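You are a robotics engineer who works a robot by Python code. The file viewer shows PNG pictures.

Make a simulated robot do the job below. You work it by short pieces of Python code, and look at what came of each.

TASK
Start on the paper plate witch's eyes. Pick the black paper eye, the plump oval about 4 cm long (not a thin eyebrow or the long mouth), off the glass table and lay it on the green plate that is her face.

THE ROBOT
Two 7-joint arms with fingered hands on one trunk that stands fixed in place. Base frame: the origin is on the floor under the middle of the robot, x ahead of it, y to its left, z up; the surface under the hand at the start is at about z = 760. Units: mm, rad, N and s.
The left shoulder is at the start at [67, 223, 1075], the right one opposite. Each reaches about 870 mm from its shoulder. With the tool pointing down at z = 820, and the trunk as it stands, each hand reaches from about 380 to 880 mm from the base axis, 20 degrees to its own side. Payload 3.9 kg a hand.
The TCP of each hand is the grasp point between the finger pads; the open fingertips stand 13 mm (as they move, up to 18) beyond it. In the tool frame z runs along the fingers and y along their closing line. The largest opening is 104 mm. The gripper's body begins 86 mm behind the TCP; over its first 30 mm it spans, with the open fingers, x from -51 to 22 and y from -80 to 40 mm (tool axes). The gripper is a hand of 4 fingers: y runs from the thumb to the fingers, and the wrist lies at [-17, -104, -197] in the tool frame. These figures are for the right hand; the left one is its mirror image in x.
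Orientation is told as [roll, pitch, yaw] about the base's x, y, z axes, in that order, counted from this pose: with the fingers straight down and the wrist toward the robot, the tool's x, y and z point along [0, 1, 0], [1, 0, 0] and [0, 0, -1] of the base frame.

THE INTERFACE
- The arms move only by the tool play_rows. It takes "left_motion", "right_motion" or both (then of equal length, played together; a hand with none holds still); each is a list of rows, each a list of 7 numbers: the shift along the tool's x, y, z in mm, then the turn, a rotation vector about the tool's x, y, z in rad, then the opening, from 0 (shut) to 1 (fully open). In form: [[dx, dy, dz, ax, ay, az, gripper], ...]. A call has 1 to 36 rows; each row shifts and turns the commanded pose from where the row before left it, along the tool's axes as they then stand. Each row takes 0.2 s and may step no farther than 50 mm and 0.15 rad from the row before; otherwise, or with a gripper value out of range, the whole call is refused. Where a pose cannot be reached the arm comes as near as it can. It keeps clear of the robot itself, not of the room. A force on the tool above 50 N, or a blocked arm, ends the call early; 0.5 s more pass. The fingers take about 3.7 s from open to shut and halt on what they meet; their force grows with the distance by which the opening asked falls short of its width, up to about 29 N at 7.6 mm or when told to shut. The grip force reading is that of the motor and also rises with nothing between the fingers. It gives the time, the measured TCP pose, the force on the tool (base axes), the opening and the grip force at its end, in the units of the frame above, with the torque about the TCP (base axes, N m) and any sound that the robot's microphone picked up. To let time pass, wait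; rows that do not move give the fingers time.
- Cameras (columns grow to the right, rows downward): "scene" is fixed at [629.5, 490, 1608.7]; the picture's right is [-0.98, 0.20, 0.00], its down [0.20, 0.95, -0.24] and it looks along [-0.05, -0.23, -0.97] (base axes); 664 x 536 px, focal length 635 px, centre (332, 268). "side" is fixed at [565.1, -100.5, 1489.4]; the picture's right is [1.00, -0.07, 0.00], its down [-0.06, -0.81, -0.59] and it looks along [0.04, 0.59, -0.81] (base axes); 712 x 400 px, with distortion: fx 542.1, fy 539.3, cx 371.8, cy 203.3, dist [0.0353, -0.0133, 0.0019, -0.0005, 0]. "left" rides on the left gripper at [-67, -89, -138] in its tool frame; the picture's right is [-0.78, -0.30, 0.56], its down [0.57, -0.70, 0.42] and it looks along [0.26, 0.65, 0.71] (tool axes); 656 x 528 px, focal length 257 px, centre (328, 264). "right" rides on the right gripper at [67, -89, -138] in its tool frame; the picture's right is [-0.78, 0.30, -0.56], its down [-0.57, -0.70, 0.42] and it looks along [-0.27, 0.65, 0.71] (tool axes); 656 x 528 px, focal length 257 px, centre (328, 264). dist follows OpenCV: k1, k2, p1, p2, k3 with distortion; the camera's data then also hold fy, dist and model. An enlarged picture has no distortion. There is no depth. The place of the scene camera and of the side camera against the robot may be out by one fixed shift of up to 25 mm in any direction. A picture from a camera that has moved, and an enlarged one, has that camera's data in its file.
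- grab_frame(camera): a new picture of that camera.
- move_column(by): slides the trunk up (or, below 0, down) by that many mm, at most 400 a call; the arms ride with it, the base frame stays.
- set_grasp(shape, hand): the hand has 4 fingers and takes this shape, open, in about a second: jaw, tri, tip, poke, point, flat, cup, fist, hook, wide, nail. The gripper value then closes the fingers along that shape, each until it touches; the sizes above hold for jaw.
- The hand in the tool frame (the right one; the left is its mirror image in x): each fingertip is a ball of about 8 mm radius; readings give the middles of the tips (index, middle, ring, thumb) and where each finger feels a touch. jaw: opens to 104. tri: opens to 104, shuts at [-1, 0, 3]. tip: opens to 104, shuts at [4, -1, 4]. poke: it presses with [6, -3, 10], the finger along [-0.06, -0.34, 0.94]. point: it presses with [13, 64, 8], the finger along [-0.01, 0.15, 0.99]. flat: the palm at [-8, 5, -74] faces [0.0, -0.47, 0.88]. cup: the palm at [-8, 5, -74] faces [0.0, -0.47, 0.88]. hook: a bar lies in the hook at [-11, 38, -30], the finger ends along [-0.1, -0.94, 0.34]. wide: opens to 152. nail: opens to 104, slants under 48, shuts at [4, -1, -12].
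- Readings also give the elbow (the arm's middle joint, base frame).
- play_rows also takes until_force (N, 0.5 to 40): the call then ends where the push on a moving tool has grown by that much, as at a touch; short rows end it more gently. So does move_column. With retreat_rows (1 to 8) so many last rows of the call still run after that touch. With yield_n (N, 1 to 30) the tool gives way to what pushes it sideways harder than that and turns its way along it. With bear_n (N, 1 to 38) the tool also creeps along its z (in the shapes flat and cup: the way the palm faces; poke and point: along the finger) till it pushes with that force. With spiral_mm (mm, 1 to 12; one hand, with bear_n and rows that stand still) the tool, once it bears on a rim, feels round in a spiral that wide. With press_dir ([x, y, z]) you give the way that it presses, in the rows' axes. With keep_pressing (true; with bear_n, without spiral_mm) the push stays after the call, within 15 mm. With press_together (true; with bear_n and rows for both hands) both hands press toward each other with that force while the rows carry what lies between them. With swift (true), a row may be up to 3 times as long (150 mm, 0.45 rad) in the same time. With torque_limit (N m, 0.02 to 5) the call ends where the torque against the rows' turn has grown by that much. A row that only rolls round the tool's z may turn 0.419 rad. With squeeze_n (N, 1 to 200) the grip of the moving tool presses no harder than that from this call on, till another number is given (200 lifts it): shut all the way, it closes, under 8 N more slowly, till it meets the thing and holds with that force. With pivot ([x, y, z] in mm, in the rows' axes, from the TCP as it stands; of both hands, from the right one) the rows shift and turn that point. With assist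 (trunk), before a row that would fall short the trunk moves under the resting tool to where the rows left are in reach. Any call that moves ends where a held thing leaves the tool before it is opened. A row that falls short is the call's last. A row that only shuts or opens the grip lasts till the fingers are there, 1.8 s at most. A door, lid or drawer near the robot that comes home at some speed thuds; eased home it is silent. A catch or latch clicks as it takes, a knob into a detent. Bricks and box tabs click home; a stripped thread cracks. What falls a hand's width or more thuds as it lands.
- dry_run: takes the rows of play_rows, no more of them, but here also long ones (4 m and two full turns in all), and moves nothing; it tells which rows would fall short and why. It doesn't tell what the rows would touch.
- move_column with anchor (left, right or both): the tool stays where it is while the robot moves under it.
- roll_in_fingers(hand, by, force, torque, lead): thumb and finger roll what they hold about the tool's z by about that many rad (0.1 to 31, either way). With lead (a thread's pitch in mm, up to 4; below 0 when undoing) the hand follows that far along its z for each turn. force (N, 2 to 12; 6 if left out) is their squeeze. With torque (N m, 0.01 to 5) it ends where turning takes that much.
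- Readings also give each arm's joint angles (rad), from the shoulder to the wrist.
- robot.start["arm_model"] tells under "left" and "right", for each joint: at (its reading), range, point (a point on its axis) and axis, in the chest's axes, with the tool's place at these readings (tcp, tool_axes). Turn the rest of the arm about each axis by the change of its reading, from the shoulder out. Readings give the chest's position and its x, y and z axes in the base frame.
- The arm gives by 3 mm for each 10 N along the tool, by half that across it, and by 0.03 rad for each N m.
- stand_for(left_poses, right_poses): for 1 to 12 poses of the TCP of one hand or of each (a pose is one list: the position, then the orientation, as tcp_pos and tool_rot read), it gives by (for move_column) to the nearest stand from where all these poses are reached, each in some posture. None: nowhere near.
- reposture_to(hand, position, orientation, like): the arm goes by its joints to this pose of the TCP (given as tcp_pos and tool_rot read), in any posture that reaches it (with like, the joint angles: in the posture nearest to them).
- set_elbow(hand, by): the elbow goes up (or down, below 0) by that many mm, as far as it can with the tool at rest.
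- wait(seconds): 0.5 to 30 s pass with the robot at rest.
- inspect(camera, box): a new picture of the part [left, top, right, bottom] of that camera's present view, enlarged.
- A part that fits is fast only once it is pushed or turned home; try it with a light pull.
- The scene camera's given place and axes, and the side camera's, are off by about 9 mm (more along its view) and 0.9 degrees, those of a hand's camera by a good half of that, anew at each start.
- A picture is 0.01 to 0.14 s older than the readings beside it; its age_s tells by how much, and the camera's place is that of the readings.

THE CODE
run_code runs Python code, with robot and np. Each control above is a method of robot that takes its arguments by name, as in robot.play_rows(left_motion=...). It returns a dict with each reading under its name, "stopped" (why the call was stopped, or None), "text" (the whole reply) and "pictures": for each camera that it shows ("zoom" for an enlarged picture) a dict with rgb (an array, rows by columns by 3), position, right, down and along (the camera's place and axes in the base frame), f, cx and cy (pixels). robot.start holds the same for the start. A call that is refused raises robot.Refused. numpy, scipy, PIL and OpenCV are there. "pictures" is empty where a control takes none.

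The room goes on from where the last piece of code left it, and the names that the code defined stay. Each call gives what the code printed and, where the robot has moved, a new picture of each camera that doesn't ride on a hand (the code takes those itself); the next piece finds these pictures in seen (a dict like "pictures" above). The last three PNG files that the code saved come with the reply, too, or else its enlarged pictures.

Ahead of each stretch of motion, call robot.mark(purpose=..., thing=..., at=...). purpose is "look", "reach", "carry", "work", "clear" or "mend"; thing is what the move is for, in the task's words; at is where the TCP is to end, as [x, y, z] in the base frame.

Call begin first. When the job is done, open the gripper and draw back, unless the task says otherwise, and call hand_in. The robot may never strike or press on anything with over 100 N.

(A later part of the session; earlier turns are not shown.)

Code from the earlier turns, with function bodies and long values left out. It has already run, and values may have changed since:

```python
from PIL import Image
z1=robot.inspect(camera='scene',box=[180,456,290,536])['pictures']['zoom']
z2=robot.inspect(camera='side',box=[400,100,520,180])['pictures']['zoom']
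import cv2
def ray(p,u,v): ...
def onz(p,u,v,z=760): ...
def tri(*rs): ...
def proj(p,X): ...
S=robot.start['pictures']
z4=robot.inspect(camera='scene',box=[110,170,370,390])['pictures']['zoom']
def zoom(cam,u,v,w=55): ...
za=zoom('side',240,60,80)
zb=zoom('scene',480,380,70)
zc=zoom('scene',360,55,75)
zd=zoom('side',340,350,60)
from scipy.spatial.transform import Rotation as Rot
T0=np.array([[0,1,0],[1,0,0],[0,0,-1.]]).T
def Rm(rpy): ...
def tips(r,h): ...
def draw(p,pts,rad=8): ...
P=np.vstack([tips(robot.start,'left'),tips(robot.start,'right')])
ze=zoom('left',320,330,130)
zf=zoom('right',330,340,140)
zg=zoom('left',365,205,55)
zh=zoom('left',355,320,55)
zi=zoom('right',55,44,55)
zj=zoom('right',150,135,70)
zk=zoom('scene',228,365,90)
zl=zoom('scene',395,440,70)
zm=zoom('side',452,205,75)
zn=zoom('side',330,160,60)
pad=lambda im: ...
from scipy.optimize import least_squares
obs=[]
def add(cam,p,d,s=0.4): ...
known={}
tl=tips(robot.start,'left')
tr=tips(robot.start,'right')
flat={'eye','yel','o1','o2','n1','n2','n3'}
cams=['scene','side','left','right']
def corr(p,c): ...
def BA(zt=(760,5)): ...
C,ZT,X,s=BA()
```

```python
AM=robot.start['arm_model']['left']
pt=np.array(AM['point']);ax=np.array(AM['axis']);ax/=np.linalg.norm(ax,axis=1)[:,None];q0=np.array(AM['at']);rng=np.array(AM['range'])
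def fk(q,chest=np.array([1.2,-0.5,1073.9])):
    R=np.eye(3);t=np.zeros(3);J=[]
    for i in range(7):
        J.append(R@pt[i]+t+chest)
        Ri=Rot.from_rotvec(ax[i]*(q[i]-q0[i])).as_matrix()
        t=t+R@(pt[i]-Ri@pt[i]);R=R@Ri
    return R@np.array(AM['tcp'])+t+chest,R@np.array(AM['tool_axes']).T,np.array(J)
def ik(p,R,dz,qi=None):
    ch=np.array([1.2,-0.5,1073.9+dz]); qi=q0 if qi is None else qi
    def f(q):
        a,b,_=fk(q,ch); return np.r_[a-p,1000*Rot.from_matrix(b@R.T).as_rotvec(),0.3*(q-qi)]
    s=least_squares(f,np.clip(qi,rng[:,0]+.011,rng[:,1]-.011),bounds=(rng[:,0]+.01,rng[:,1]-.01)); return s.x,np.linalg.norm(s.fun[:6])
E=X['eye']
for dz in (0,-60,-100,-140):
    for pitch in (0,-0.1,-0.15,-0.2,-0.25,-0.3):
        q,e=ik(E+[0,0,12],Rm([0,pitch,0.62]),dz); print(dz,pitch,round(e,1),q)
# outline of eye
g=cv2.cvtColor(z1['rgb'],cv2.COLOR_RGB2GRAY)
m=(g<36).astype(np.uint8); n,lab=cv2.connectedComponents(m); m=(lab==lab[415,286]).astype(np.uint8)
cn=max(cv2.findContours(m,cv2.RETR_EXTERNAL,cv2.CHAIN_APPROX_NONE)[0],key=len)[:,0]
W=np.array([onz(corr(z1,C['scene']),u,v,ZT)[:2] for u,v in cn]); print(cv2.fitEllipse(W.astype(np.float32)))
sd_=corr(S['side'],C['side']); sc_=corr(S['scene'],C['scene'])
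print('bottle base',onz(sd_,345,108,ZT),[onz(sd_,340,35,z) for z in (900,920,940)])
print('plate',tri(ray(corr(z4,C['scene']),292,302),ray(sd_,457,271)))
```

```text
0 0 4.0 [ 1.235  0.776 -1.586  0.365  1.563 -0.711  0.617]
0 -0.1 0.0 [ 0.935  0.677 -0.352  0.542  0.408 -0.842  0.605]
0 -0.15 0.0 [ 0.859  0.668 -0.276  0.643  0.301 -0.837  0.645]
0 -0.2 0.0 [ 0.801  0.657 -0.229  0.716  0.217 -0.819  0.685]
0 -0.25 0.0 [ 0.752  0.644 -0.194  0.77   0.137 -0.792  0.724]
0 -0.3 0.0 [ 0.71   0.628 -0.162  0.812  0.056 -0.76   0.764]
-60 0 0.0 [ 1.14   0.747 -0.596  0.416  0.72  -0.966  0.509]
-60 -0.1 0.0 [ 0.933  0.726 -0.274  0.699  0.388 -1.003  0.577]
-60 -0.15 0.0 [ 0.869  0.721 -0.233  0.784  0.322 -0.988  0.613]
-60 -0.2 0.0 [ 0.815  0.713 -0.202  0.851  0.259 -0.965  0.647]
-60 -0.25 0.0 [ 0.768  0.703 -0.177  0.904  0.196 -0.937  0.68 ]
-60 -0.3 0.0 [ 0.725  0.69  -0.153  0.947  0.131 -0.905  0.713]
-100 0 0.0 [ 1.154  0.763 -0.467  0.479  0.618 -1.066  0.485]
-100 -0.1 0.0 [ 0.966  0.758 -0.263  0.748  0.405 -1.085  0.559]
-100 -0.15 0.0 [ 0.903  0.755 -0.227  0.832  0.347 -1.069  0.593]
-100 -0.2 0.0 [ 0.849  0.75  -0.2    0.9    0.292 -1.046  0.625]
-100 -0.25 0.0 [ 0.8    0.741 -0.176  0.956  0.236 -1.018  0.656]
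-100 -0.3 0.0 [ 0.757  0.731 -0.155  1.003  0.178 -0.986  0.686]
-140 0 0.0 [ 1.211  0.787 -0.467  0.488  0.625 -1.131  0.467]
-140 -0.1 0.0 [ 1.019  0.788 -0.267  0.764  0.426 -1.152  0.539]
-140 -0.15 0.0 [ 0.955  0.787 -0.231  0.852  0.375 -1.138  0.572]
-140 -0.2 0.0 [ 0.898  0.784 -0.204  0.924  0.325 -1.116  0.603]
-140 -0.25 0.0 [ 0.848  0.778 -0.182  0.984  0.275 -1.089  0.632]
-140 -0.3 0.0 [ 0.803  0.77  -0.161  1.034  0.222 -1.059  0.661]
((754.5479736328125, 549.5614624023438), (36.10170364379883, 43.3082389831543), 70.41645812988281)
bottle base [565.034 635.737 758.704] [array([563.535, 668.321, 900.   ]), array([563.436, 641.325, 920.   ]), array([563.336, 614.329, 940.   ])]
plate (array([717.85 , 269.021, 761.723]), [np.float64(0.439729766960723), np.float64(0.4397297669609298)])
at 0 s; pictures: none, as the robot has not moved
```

```python
def row(p0,R0,p1,R1,g): return list(map(float,R0.T@(np.array(p1)-p0)))+list(map(float,Rot.from_matrix(R0.T@R1).as_rotvec()))+[float(g)]
p_s=np.array(robot.start['left_tcp_pos']);R_s=Rm(robot.start['left_tool_rot'])
for rpy in ([0,0,0.62],[0,-0.1,0.62],[0.15,0,0.3],[0.25,0,0.1],[0.3,0,0],[0.4,0,0],[0.4,0,-0.34],[0.5,0,-0.34],[0.6,0,-0.34],[-0.2,0,1.23]):
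    r=robot.dry_run(left_motion=[row(p_s,R_s,E+[0,0,12],Rm(rpy),0.3)])
    q,e=ik(E+[0,0,12],Rm(rpy),-110)
    print(rpy,'|',r['text'].replace('\n',' | '),'| stand',robot.stand_for(left_poses=[list(E+[0,0,12])+rpy]).get('by'),'| own',round(e,1),q)
```

```text
[0, 0, 0.62] | left hand would fall short: row 1 (row 1: the arm is stretched; short by 7.0 mm and 0.017 rad; the last pose is in reach with the trunk moved by -50.0 mm; with assist the robot looks for a place from which the rows are in reach) | left fingertips at the last pose, as now bent (base frame): [[810.0, 575.0, 769.0], [798.0, 594.0, 768.0], [784.0, 614.0, 772.0], [706.0, 516.0, 770.0]] | stand None | own 0.0 [ 1.165  0.769 -0.459  0.486  0.614 -1.085  0.481]
[0, -0.1, 0.62] | every row is in reach | left fingertips at the last pose, as now bent (base frame): [[810.0, 575.0, 775.0], [798.0, 594.0, 774.0], [784.0, 614.0, 778.0], [707.0, 516.0, 764.0]] | stand None | own 0.0 [ 0.978  0.766 -0.263  0.755  0.41  -1.103  0.554]
[0.15, 0, 0.3] | left hand would fall short: row 1 (row 1: the arm is stretched; short by 9.0 mm and 0.0 rad; the last pose is in reach with the trunk moved by -50.0 mm; with assist the robot looks for a place from which the rows are in reach) | left fingertips at the last pose, as now bent (base frame): [[815.0, 557.0, 767.0], [809.0, 579.0, 769.0], [802.0, 601.0, 777.0], [698.0, 533.0, 770.0]] | stand None | own 0.0 [ 1.167  0.777 -0.456  0.491  0.689 -1.049  0.095]
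[0.25, 0, 0.1] | left hand would fall short: row 1 (row 1: the arm is stretched; short by 4.0 mm and 0.0 rad; the last pose is in reach with the trunk moved by -50.0 mm; with assist the robot looks for a place from which the rows are in reach) | left fingertips at the last pose, as now bent (base frame): [[815.0, 545.0, 766.0], [814.0, 568.0, 771.0], [812.0, 590.0, 780.0], [696.0, 545.0, 771.0]] | stand None | own 0.0 [ 1.108  0.782 -0.364  0.582  0.664 -1.054 -0.131]
[0.3, 0, 0] | every row is in reach | left fingertips at the last pose, as now bent (base frame): [[814.0, 540.0, 765.0], [815.0, 562.0, 771.0], [815.0, 584.0, 782.0], [695.0, 551.0, 771.0]] | stand None | own 0.0 [ 1.071  0.788 -0.325  0.639  0.665 -1.054 -0.241]
[0.4, 0, 0] | every row is in reach | left fingertips at the last pose, as now bent (base frame): [[814.0, 540.0, 764.0], [815.0, 562.0, 772.0], [815.0, 583.0, 785.0], [695.0, 551.0, 771.0]] | stand None | own 0.0 [ 1.01   0.783 -0.332  0.74   0.553 -1.057 -0.187]
[0.4, 0, -0.34] | every row is in reach | left fingertips at the last pose, as now bent (base frame): [[808.0, 521.0, 764.0], [816.0, 541.0, 772.0], [823.0, 561.0, 785.0], [699.0, 571.0, 771.0]] | stand None | own 0.0 [ 1.005  0.814 -0.224  0.723  0.806 -1.05  -0.671]
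[0.5, 0, -0.34] | every row is in reach | left fingertips at the last pose, as now bent (base frame): [[808.0, 522.0, 763.0], [816.0, 541.0, 773.0], [822.0, 559.0, 789.0], [699.0, 571.0, 771.0]] | stand None | own 0.0 [ 0.909  0.82  -0.227  0.872  0.711 -1.02  -0.602]
[0.6, 0, -0.34] | every row is in reach | left fingertips at the last pose, as now bent (base frame): [[808.0, 523.0, 762.0], [816.0, 541.0, 775.0], [821.0, 558.0, 792.0], [699.0, 571.0, 771.0]] | stand None | own 0.0 [ 0.838  0.826 -0.246  0.976  0.615 -0.979 -0.543]
[-0.2, 0, 1.23] | every row is in reach | left fingertips at the last pose, as now bent (base frame): [[787.0, 602.0, 771.0], [766.0, 610.0, 766.0], [743.0, 618.0, 765.0], [735.0, 494.0, 770.0]] | stand None | own 0.0 [ 1.109  0.725 -0.414  0.564  0.34  -1.228  1.233]
at 0 s; pictures: scene, side
```

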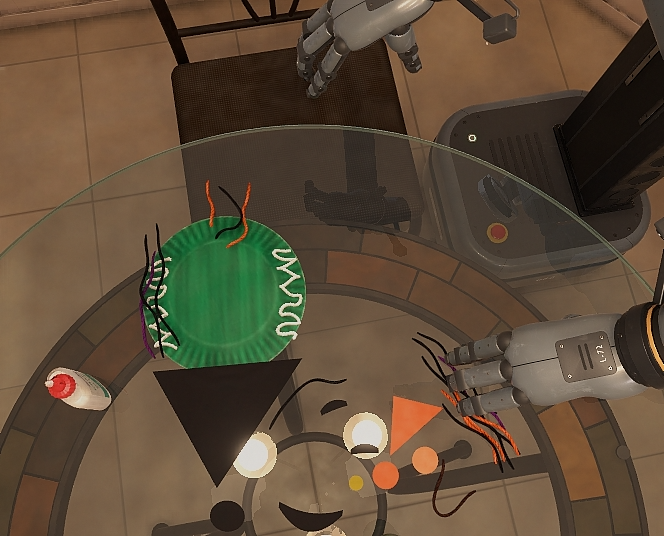

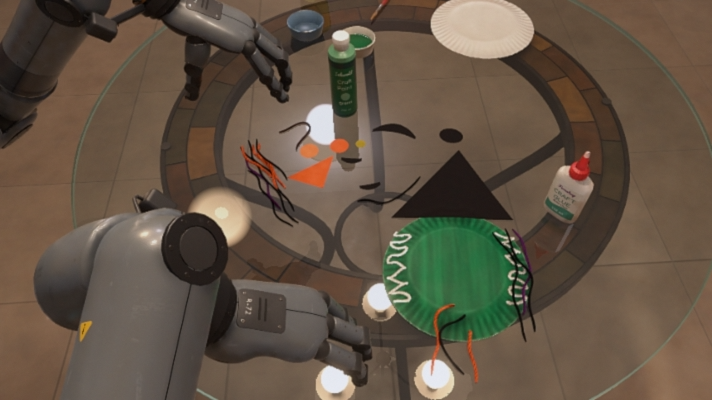

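```python
from scipy.spatial.transform import Slerp
def pose(r): return np.array(r['left_tcp_pos'],float),Rm(r['left_tool_rot'])
def path(p0,R0,p1,R1,g,n,ctrl=(),ease=True):
    sl=Slerp([0,1],Rot.from_matrix([R0,R1])); rows=[];pp,RR=p0,R0
    for i in range(1,n+1):
        t=i/n; s=t*t*(3-2*t) if ease else t
        Q=[np.array(a,float) for a in (p0,*ctrl,p1)]
        while len(Q)>1: Q=[a+(b-a)*s for a,b in zip(Q,Q[1:])]
        Rn=sl(s).as_matrix(); rows.append(row(pp,RR,Q[0],Rn,g(t) if callable(g) else g)); pp,RR=Q[0],Rn
    return rows
def show(r): print('\n'.join(l for l in r['text'].split('\n') if not l.startswith(('right','chest axes'))),'\nstopped',r['stopped'],'\ntips',tips(r,'left').round(1).tolist())
Rg=Rm([0.42,0,-0.32])
ph=E+[0,0,8+30]-Rg@np.array([-4,-1,4])
rows=path(p_s,R_s,ph,Rg,lambda t:max(0.2,1-0.9*t),17,ctrl=[ph+[-40,-15,90]])
d=robot.dry_run(left_motion=rows);print(d['text'])
if 'every row' in d['text']:
    robot.mark(purpose='reach',thing='black paper eye',at=list(map(float,ph-[0,0,30])))
    r=robot.set_grasp(shape='tip',hand='left'); print(r['left_fingertips'])
    r=robot.play_rows(left_motion=rows); show(r)
    def look(r,name='a.png',Xc=None,wl=70,dr=True):
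        T=tips(r,'left'); Xc=(T[0]+T[3])/2 if Xc is None else Xc
        L=robot.grab_frame(camera='left')['pictures']['left']; out={}
        for cam,base,w in (('left',L,wl),('side',S['side'],59),('scene',S['scene'],55)):
            out[cam]=zoom(cam,*proj(corr(base,C[cam]),Xc),w)
        br=lambda im:(255*(im/255.)**0.65).astype(np.uint8)
        ims=[pad(br(draw(corr(out[c],C[c]),T[[0,3]] if dr else []))) for c in ('left','side','scene')]
        Image.fromarray(np.vstack([np.hstack([pad(L['rgb']),ims[0]]),np.hstack(ims[1:])])).save(name)
        return out
    r1=r; V1=look(r,Xc=E+[0,0,20],wl=90)
```

```text
every row is in reach
left fingertips at the last pose, as now bent (base frame): [[810.0, 524.0, 795.0], [817.0, 544.0, 804.0], [824.0, 563.0, 817.0], [700.0, 571.0, 802.0]]
[[-12.0, 57.1, 3.2], [11.3, -4.0, -41.3], [30.3, -8.1, -48.3], [-0.1, -59.9, 0.3]]
time: 4.8
left_tcp_pos: [756.9, 551.9, 801.1]
left_tool_rot: [0.423, -0.003, -0.319]
left_ft_force: [0.7, -0.9, -0.1]
left_torque: [0.05, 0.01, 0.01]
left_gripper_width: 19.1
left_finger_force: 0.0
left_shape: tip
left_fingertips: [[-8.0, 12.7, 3.5], [11.2, -3.5, -45.5], [29.5, -6.8, -55.5], [-0.1, -16.7, 2.3]]
left_joint angles: [0.97, 0.799, -0.443, 0.618, 0.935, -0.827, -0.639]
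left_elbow: [315.4, 380.4, 1003.2]
left joints allow a turn about the tool's z of: [0.0, -1.396]
trunk travel left (down, up): [-528.0, 412.0]
chest position: [1.2, -0.5, 1073.9] 
stopped None 
tips [[767.1, 542.3, 794.7], [750.8, 545.0, 847.2], [751.6, 558.0, 863.8], [741.3, 557.9, 798.9]]
at 5 s; pictures: scene, side, a.png
```

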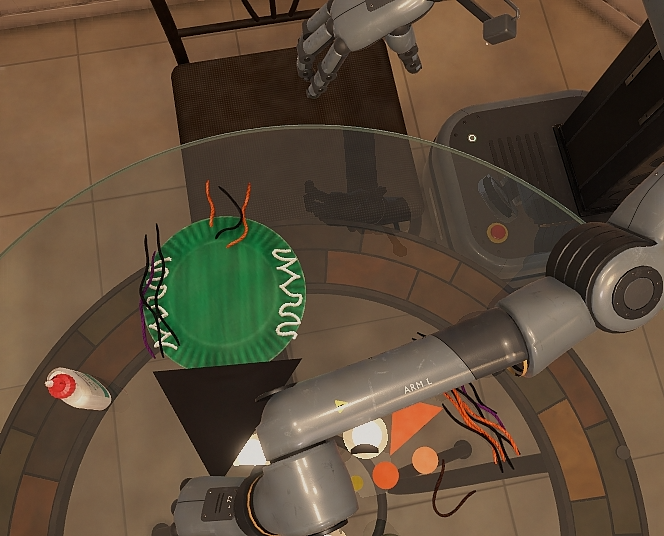

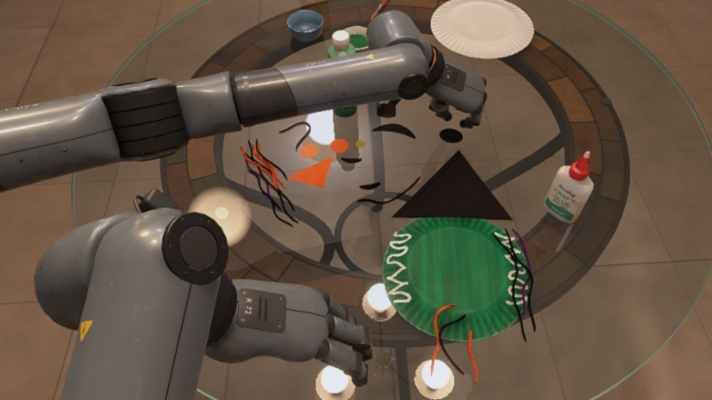

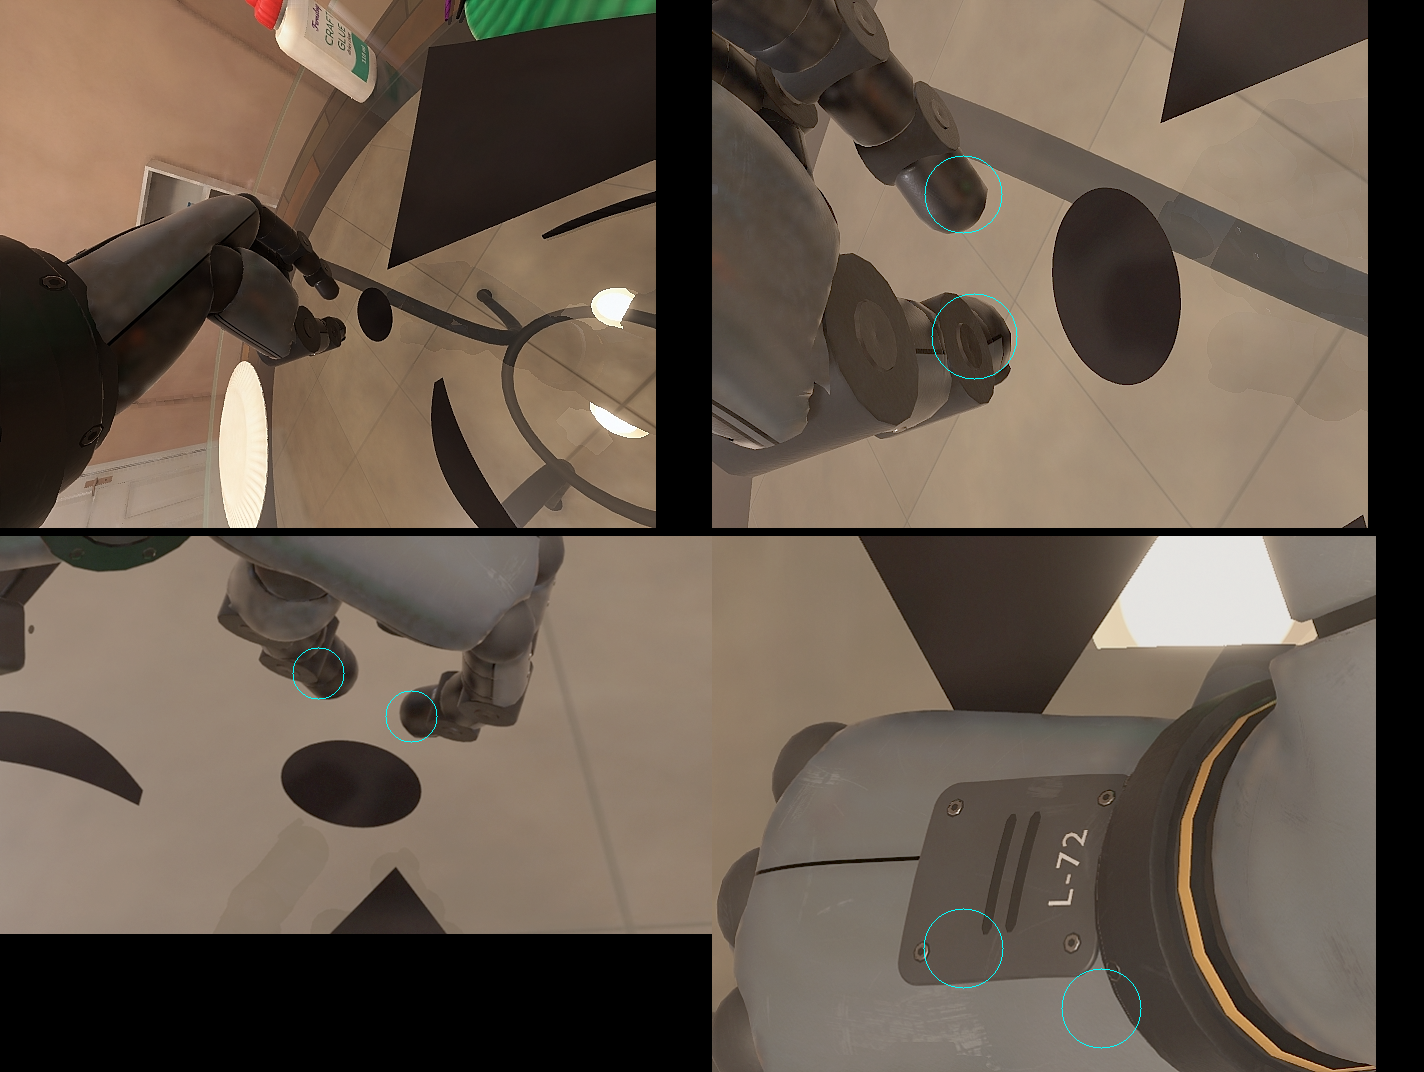

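```python
br=lambda im,g=0.55:(255*(im/255.)**g).astype(np.uint8)
zo=zoom('left',345,305,55); zp=zoom('side',455,128,35); zq=zoom('right',55,44,55)
Image.fromarray(np.vstack([np.hstack([pad(br(zo['rgb'])),pad(br(zq['rgb']))]),cv2.resize(br(zp['rgb']),None,fx=2,fy=2,interpolation=cv2.INTER_CUBIC)])).save('a.png')
def outline(p,cam,seed,thr=None,z=None):
    g=cv2.GaussianBlur(cv2.cvtColor(p['rgb'],cv2.COLOR_RGB2GRAY),(3,3),0)
    thr=thr or (int(g[seed[1],seed[0]])+18)
    m=(g<thr).astype(np.uint8); n,lab=cv2.connectedComponents(m); m=(lab==lab[seed[1],seed[0]]).astype(np.uint8)
    cn=max(cv2.findContours(m,cv2.RETR_EXTERNAL,cv2.CHAIN_APPROX_NONE)[0],key=len)[:,0]
    W=np.array([onz(corr(p,C[cam]),u,v,z or ZT)[:2] for u,v in cn]); return cv2.fitEllipse(W.astype(np.float32))
e=outline(V1['left'],'left',(1116-712,286)); print(e)
uv=proj(corr(V1['left'],C['left']),[*e[0],ZT]);print(uv)
print(onz(corr(V1['left'],C['left']),1161-712,123,ZT))
```

```text
((753.285400390625, 551.54931640625), (36.1254997253418, 43.49917221069336), 69.17150115966797)
[398.989 281.911]
[761.048 516.324 758.704]
at 5 s; pictures: a.png
```

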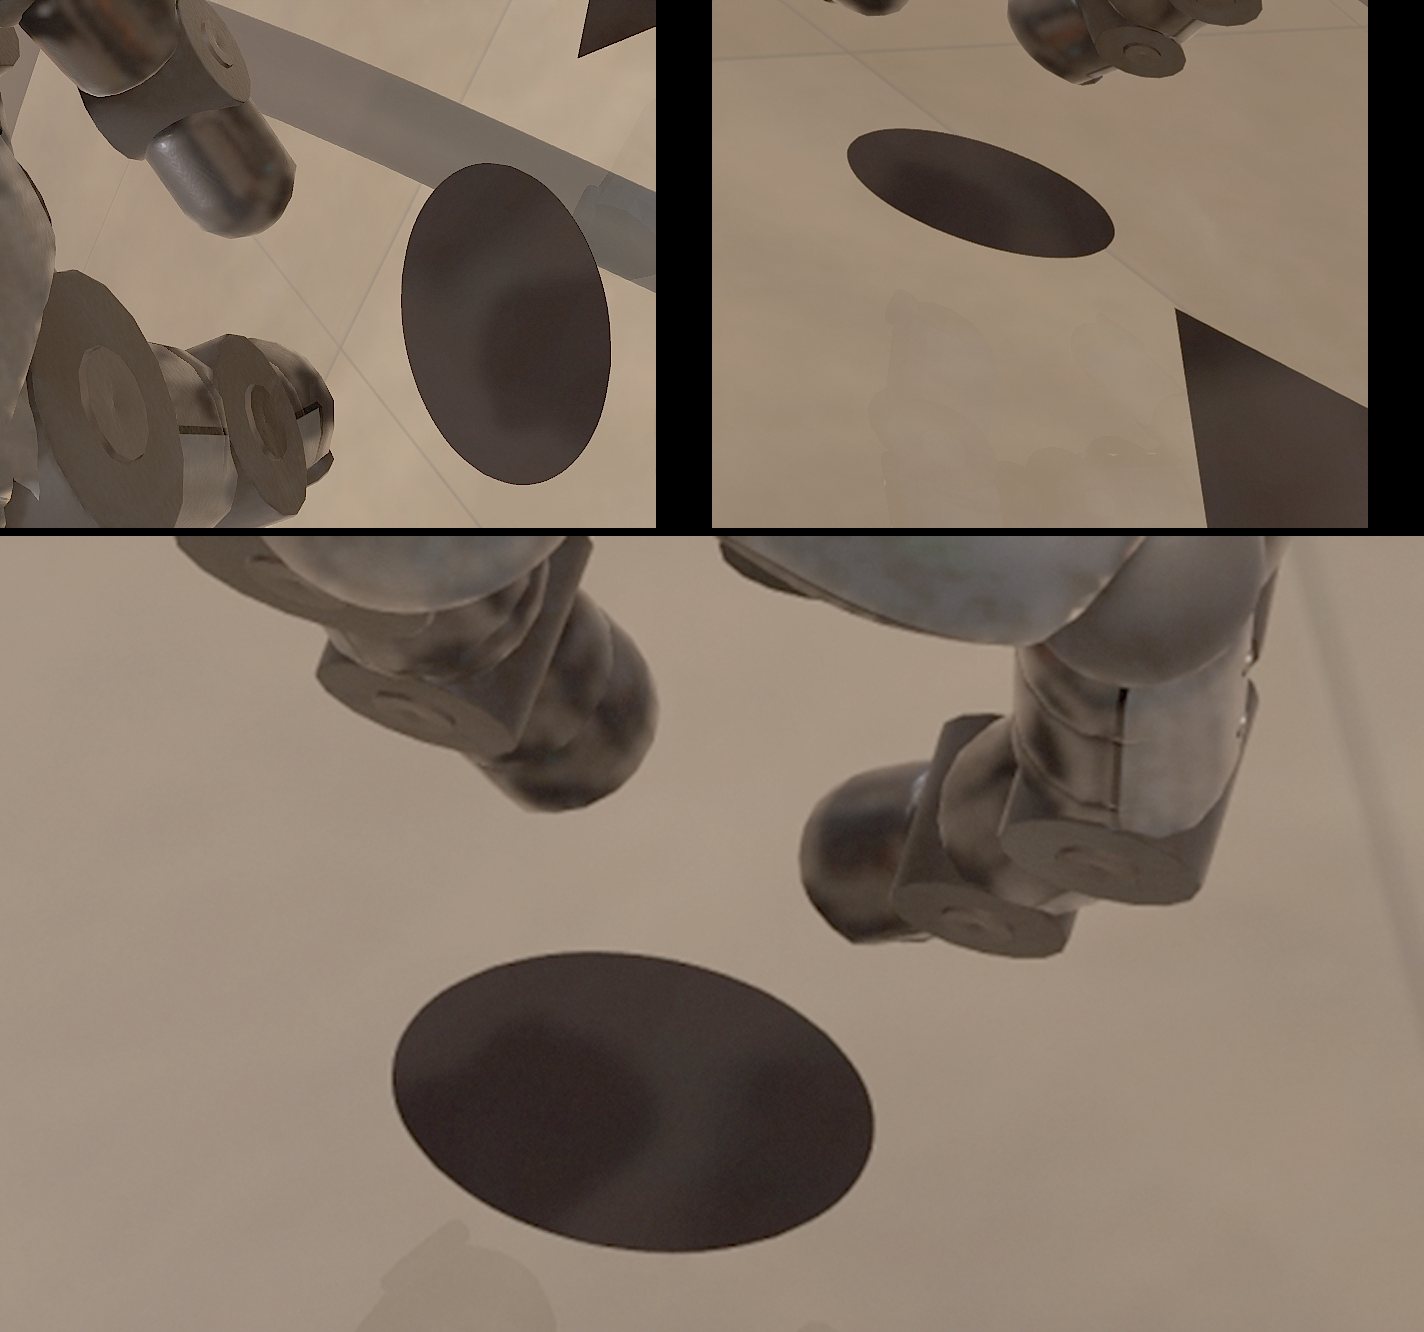

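```python
T=tips(r1,'left'); known['L1i']=T[0];known['L1t']=T[3]
add('left',V1['left'],{'eye':tuple(uv),'ht':(1161-712,123)})
add('left',zo,{'L1i':(237,180)},1.0)
add('side',zp,{'L1i':(440,160),'L1t':(285,90)},1.0)
C,ZT,X,s=BA(); E=X['eye']
def Rlevel(dtool,az,lean):
    d=np.array(dtool,float);d/=np.linalg.norm(d); zt=np.array([0,0,1.])-d*d[2];zt/=np.linalg.norm(zt)
    db=np.array([np.cos(az),np.sin(az),0]); zb=Rot.from_rotvec(db*lean).apply([0,0,-1.])
    return np.array([db,zb,np.cross(db,zb)]).T@np.array([d,zt,np.cross(d,zt)])
def rpy(R): return Rot.from_matrix(R@T0.T).as_euler('xyz')
dt=[-8.2,34,1.3]; mid=np.array([-4.2,-2,2.9])
p1,R1=pose(r1)
for az in (-0.35,-0.2,0):
    for lean in (0.2,0.25,0.3,0.35):
        R=Rlevel(dt,az,lean); p=E+[0,0,3]-R@mid
        q,e=ik(p,R,0,np.array(r1['left_joint angles']))
        print(az,lean,rpy(R),round(e,1),q[3].round(2),robot.dry_run(left_motion=[row(p1,R1,p,R,0.23)])['text'].split('\n')[0][:100])
```

```text
cost 21.744682303703676 z 760.0510342405275 1.2412846871130645
scene [  6.859 -13.222  10.079   0.018   0.011  -0.024]
side [-0.085 19.314 -4.379  0.001 -0.005 -0.001]
left [ 2.173  2.656 -7.804 -0.003  0.    -0.012]
right [ 0.617 -4.208  5.674  0.001 -0.005 -0.002]
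c1 [820.817 355.766 762.273] [1.106 0.664 1.396]
c2 [625.732 374.13  762.379] [0.685 0.672 1.247]
eye [750.53  549.124 759.968] [0.868 0.984 1.247]
ht [758.965 514.217 759.697] [0.877 0.868 1.234]
n1 [537.128 516.089 760.063] [0.602 0.931 1.263]
n2 [517.365 443.974 760.044] [0.605 0.796 1.255]
n3 [456.904 470.808 760.083] [0.648 0.89  1.27 ]
o1 [547.75  538.433 760.077] [0.609 0.981 1.265]
o2 [494.182 529.758 760.036] [0.625 0.994 1.272]
yel [586.296 540.459 760.087] [0.623 0.969 1.261]
-0.35 0.2 [ 0.186 -0.082 -0.125] 3.3 0.36 left hand would fall short: row 1 (row 1: the arm is stretched; short by 10.0 mm and 0.087 rad; the 
-0.35 0.25 [ 0.235 -0.093 -0.129] 0.0 0.48 every row is in reach
-0.35 0.3 [ 0.284 -0.104 -0.134] 0.0 0.63 every row is in reach
-0.35 0.35 [ 0.333 -0.115 -0.139] 0.0 0.71 every row is in reach
-0.2 0.2 [ 0.186 -0.082  0.025] 0.0 0.47 every row is in reach
-0.2 0.25 [ 0.235 -0.093  0.021] 0.0 0.6 every row is in reach
-0.2 0.3 [ 0.284 -0.104  0.016] 0.0 0.67 every row is in reach
-0.2 0.35 [ 0.333 -0.115  0.011] 0.0 0.73 every row is in reach
0 0.2 [ 0.186 -0.082  0.225] 0.0 0.56 every row is in reach
0 0.25 [ 0.235 -0.093  0.221] 0.0 0.61 every row is in reach
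0 0.3 [ 0.284 -0.104  0.216] 0.0 0.65 every row is in reach
0 0.35 [ 0.333 -0.115  0.211] 0.0 0.68 every row is in reach
at 5 s; pictures: scene, side
```

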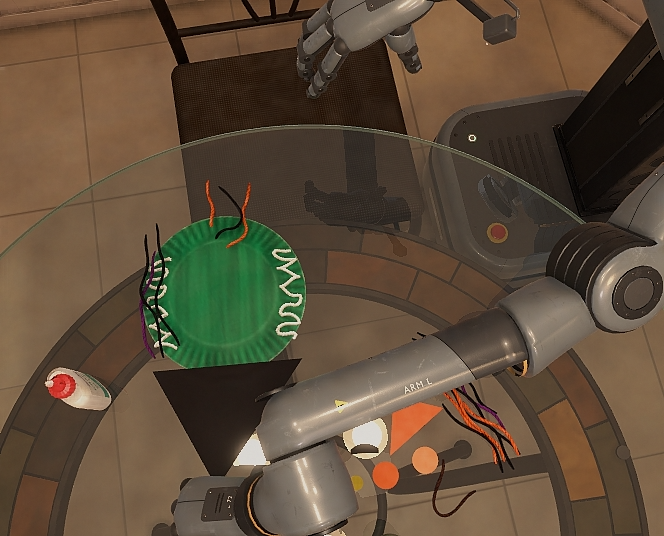

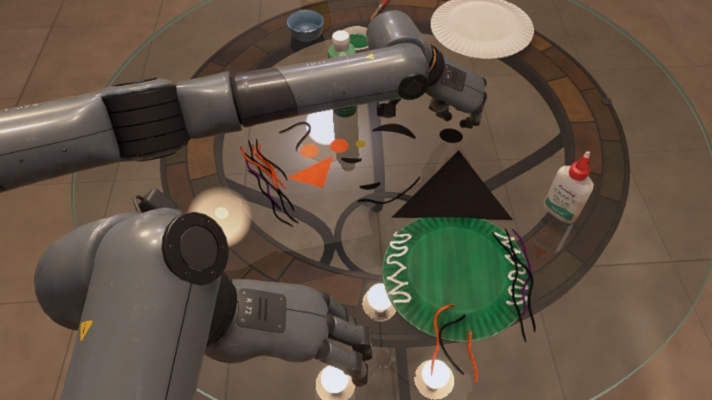

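```python
Rg=Rlevel(dt,-0.31,0.27); p2=E+[0,0,8+7]-Rg@mid
robot.mark(purpose='reach',thing='black paper eye',at=list(map(float,p2-[0,0,7])))
r=robot.play_rows(left_motion=path(p1,R1,p2,Rg,0.245,6)); show(r); r2=r
def look(r,name='a.png',Xc=None,dr=True,wl=55,ws=45,extra=[]):
    T=tips(r,'left'); Xc=(T[0]+T[3])/2-[0,0,4] if Xc is None else Xc
    out={}
    for cam,w in (('left',wl),('right',30),('side',ws),('scene',55)):
        base=robot.grab_frame(camera=cam)['pictures'][cam]
        out[cam]=zoom(cam,*proj(corr(base,C[cam]),Xc),w)
    ims=[]
    for c in ('left','right','side','scene'):
        q=corr(out[c],C[c]); q['rgb']=br(q['rgb'],0.6)
        if dr: q['rgb']=draw(q,T[[0,3]])
        ims.append(pad(draw(q,extra,0.7)))
    Image.fromarray(np.vstack([np.hstack(ims[:2]),np.hstack(ims[2:])])).save(name)
    return out
T=tips(r,'left'); V2=look(r,extra=[np.r_[t[:2],ZT] for t in T[[0,3]]]+[E])
```

```text
time: 6.3
left_tcp_pos: [752.7, 552.3, 781.0]
left_tool_rot: [0.252, -0.098, -0.097]
left_ft_force: [0.5, -0.7, 0.3]
left_torque: [0.0, -0.01, -0.01]
left_gripper_width: 26.1
left_finger_force: 0.0
left_shape: tip
left_fingertips: [[-9.2, 20.1, 4.0], [10.7, -3.1, -44.8], [29.8, -6.7, -53.8], [0.2, -22.1, 3.0]]
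left_joint angles: [0.918, 0.782, -0.379, 0.618, 0.897, -0.777, -0.379]
left_elbow: [311.2, 379.8, 989.6]
left joints allow a turn about the tool's z of: [0.0, -1.222]
trunk travel left (down, up): [-528.0, 412.0]
chest position: [1.3, -0.6, 1073.9] 
stopped None 
tips [[772.4, 542.4, 776.8], [745.1, 552.2, 826.5], [741.8, 568.9, 839.6], [731.2, 555.3, 776.0]]
at 6 s; pictures: scene, side, a.png
```

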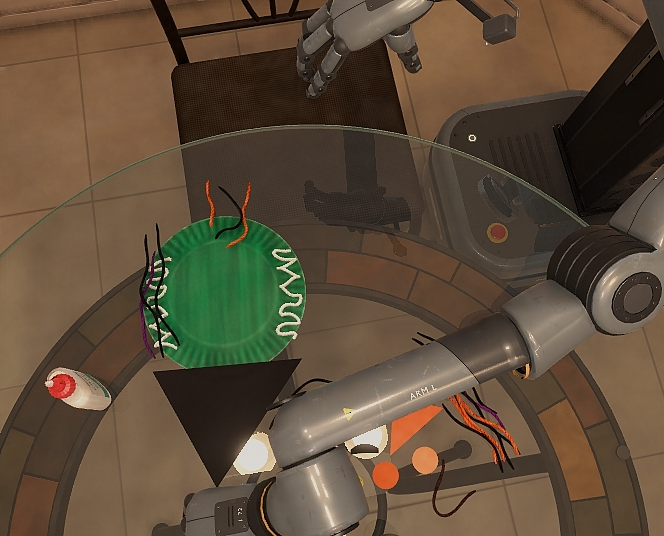

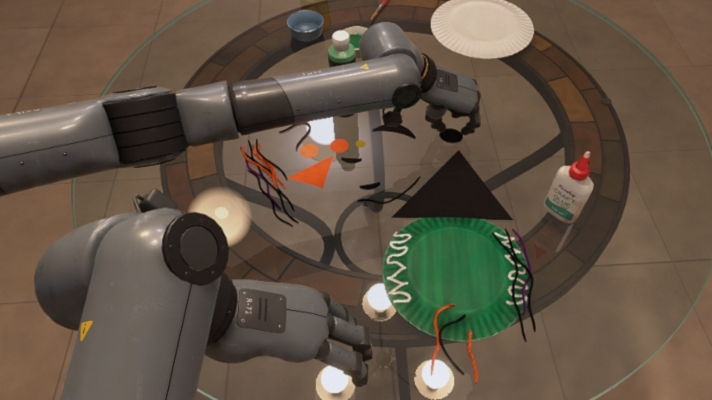

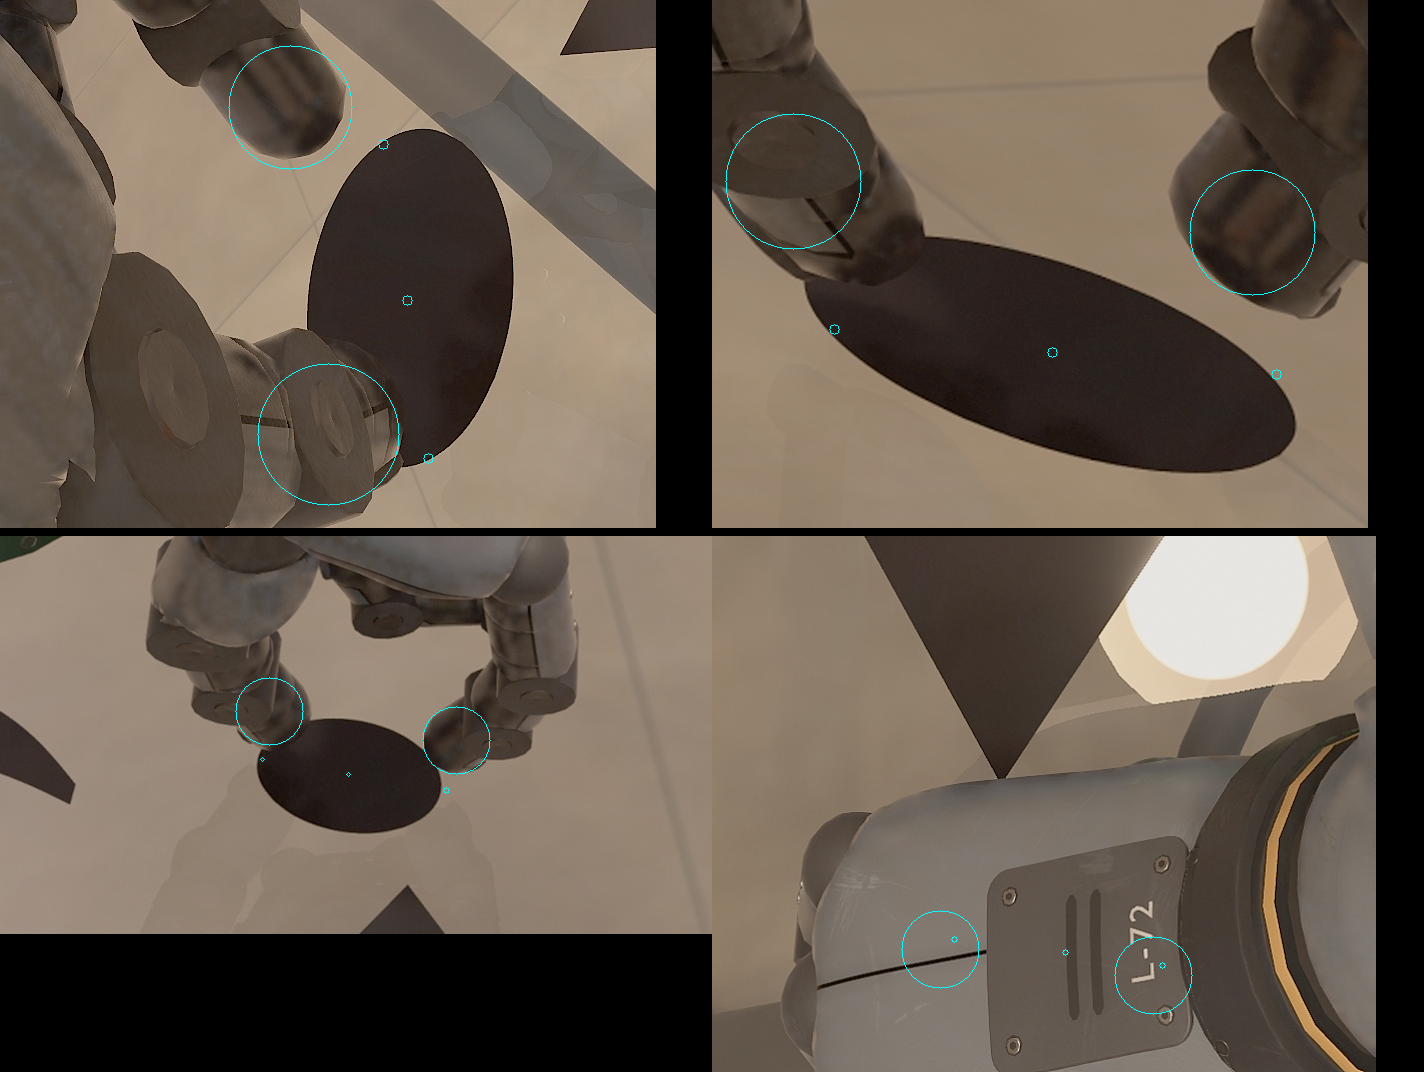

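```python
p,R=pose(r)
def mv(R,d,g): return list(map(float,R.T@np.array(d,float)))+[0,0,0,float(g)]
g=0.213
rows=[mv(R,[-0.7,0.1,-1],g)]*3+[mv(R,[0,0,-1],g)]*12
r=robot.play_rows(left_motion=rows,until_force=2.0); show(r); r3=r
T=tips(r,'left'); V3=look(r,dr=False,extra=[np.r_[t[:2],ZT] for t in T[[0,3]]]+[E])
```

```text
time: 8.4
left_tcp_pos: [750.3, 551.8, 776.3]
left_tool_rot: [0.253, -0.096, -0.089]
left_ft_force: [-0.2, -0.3, 0.1]
left_torque: [-0.02, 0.0, 0.0]
left_gripper_width: 24.2
left_finger_force: 0.0
left_shape: tip
left_fingertips: [[-8.2, 17.8, 3.8], [10.9, -3.5, -46.3], [29.8, -6.7, -53.8], [-0.2, -20.6, 2.3]]
left_touch: [-, -, -, [-4.2, -23.8, 12.9]]
left_joint angles: [0.901, 0.782, -0.377, 0.632, 0.883, -0.771, -0.358]
left_elbow: [309.8, 380.4, 984.0]
left joints allow a turn about the tool's z of: [0.0, -1.222]
trunk travel left (down, up): [-528.0, 412.0]
chest position: [1.1, -0.7, 1073.9]
stopped in row 8 (left hand): the force on the tool changed by as much as was asked; the commanded pose now lies on the row's line, as far along as the tool got 
stopped stopped in row 8 (left hand): the force on the tool changed by as much as was asked; the commanded pose now lies on the row's line, as far along as the tool got 
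tips [[767.9, 543.2, 772.3], [742.2, 551.5, 823.3], [739.3, 568.2, 834.9], [730.1, 554.0, 772.1]]
at 8 s; pictures: scene, side, a.png
```

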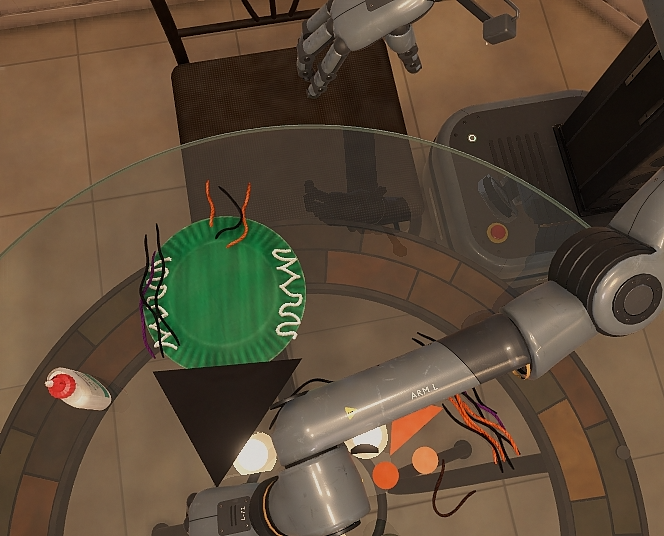

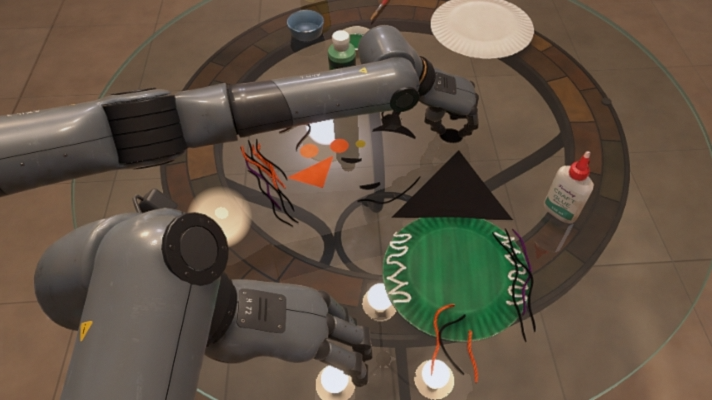

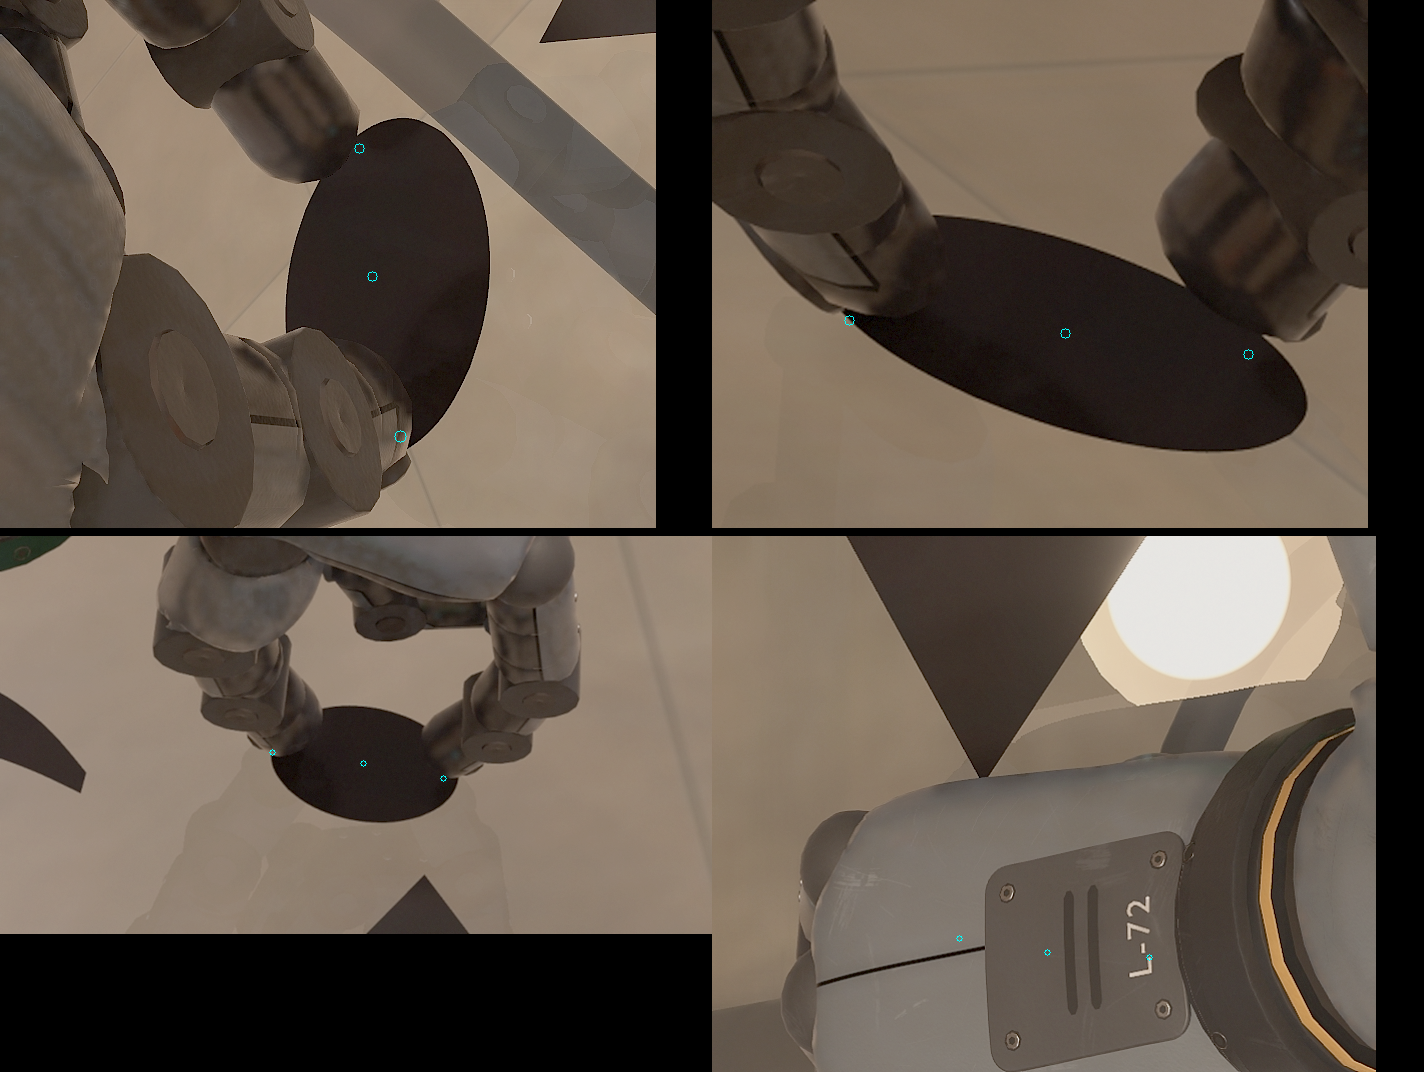

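```python
p,R=pose(r); dn=list(map(float,R.T@[0,0,-1.]))
def touches(r):
    p,R=pose(r); return [None if t is None or isinstance(t,str) else (p+R@np.array(t)).round(1).tolist() for t in r.get('left_touch',[])]
print(r['left_touch'],touches(r))
robot.mark(purpose='work',thing='black paper eye',at=list(map(float,p-[0,0,2])))
r=robot.play_rows(left_motion=[[0,0,0,0,0,0,g]]*5,bear_n=4,press_dir=dn,keep_pressing=True); show(r); r4=r; print(touches(r))
V4=look(r,dr=False,extra=[np.array(t) for t in touches(r) if t])
```

```text
[None, None, None, [-4.2, -23.8, 12.9]] [None, None, None, [727.9, 553.0, 760.5]]
time: 9.7
left_tcp_pos: [750.3, 551.4, 776.7]
left_tool_rot: [0.254, -0.096, -0.089]
left_ft_force: [-0.2, -1.0, 3.4]
left_mean force: [-0.02, 0.33, 3.41]
left_still pressing with: 4
left_torque: [0.0, 0.11, -0.04]
left_gripper_width: 21.4
left_finger_force: 0.1
left_shape: tip
left_fingertips: [[-8.2, 17.8, 3.8], [10.9, -3.5, -46.3], [29.8, -6.7, -53.8], [-0.2, -20.6, 2.3]]
left_touch: [-, -, -, [-3.8, -23.6, 13.2]]
left_joint angles: [0.906, 0.778, -0.379, 0.623, 0.885, -0.77, -0.363]
left_elbow: [308.8, 377.6, 984.9]
left joints allow a turn about the tool's z of: [0.0, -1.222]
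trunk travel left (down, up): [-528.0, 412.0]
chest position: [0.8, -0.8, 1075.6] 
stopped None 
tips [[767.9, 542.8, 772.7], [742.2, 551.0, 823.7], [739.3, 567.8, 835.3], [730.1, 553.6, 772.5]]
[None, None, None, [728.2, 553.0, 760.8]]
at 10 s; pictures: scene, side, a.png
```

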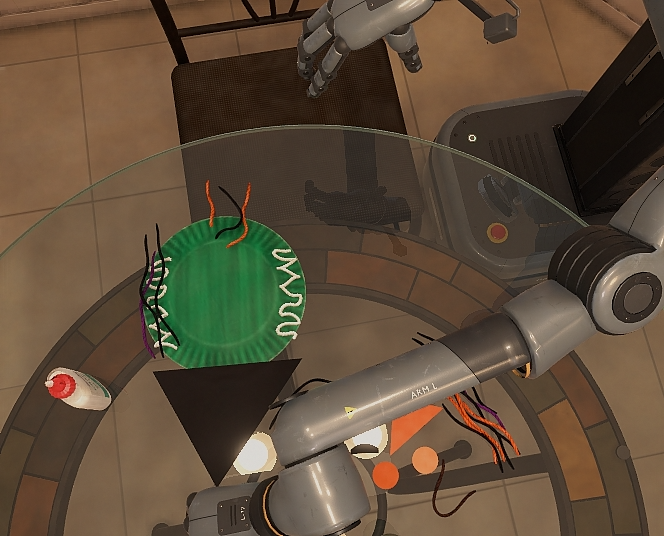

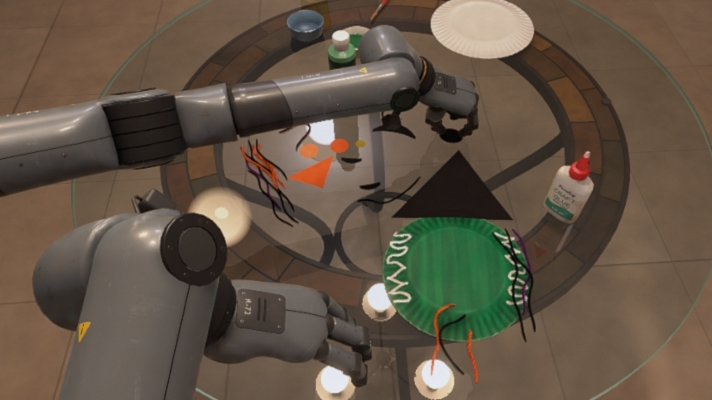

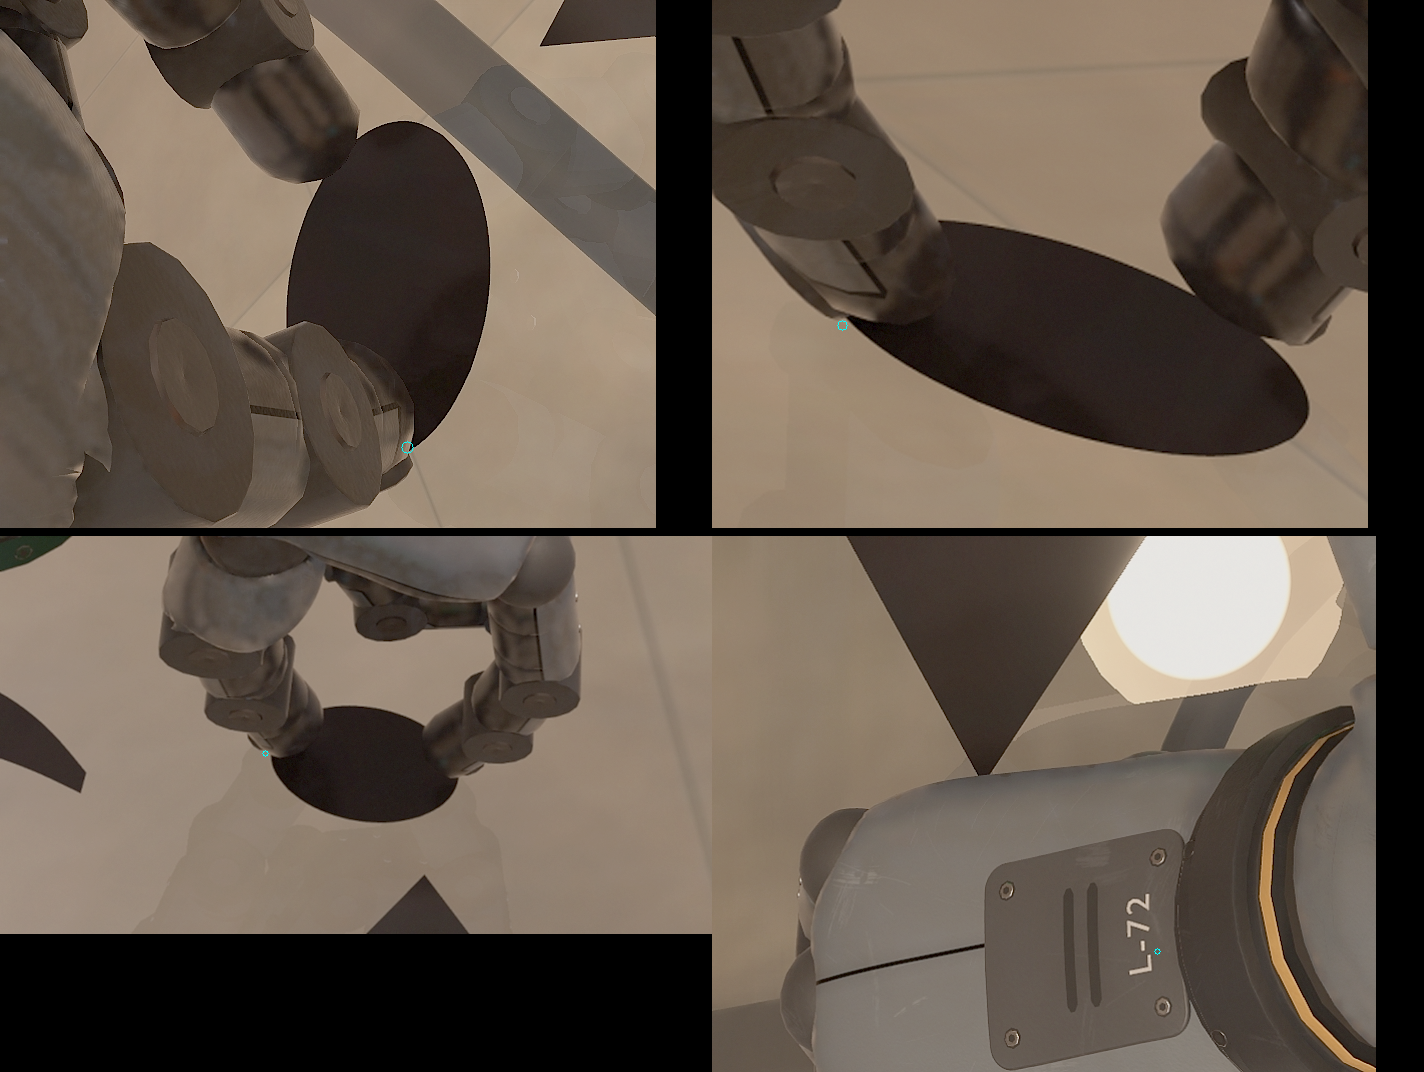

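```python
def stretch(im,lo=2,hi=99):
    a=im.astype(float).mean(2); cl=cv2.createCLAHE(6,(4,4)); return cl.apply(a.astype(np.uint8))
zr=zoom('right',50,36,45); zs=zoom('side',452,140,59)
Image.fromarray(cv2.resize(stretch(zr['rgb']),None,fx=2,fy=2,interpolation=cv2.INTER_CUBIC)).save('a.png')
Image.fromarray(cv2.resize(stretch(zs['rgb'][60:340,180:540]),None,fx=3.6,fy=3.6,interpolation=cv2.INTER_CUBIC)).save('b.png')
Image.fromarray(cv2.resize(stretch(V4['left']['rgb']),None,fx=2,fy=2,interpolation=cv2.INTER_CUBIC)).save('c.png')
```

```text
at 10 s; pictures: a.png, b.png, c.png
```

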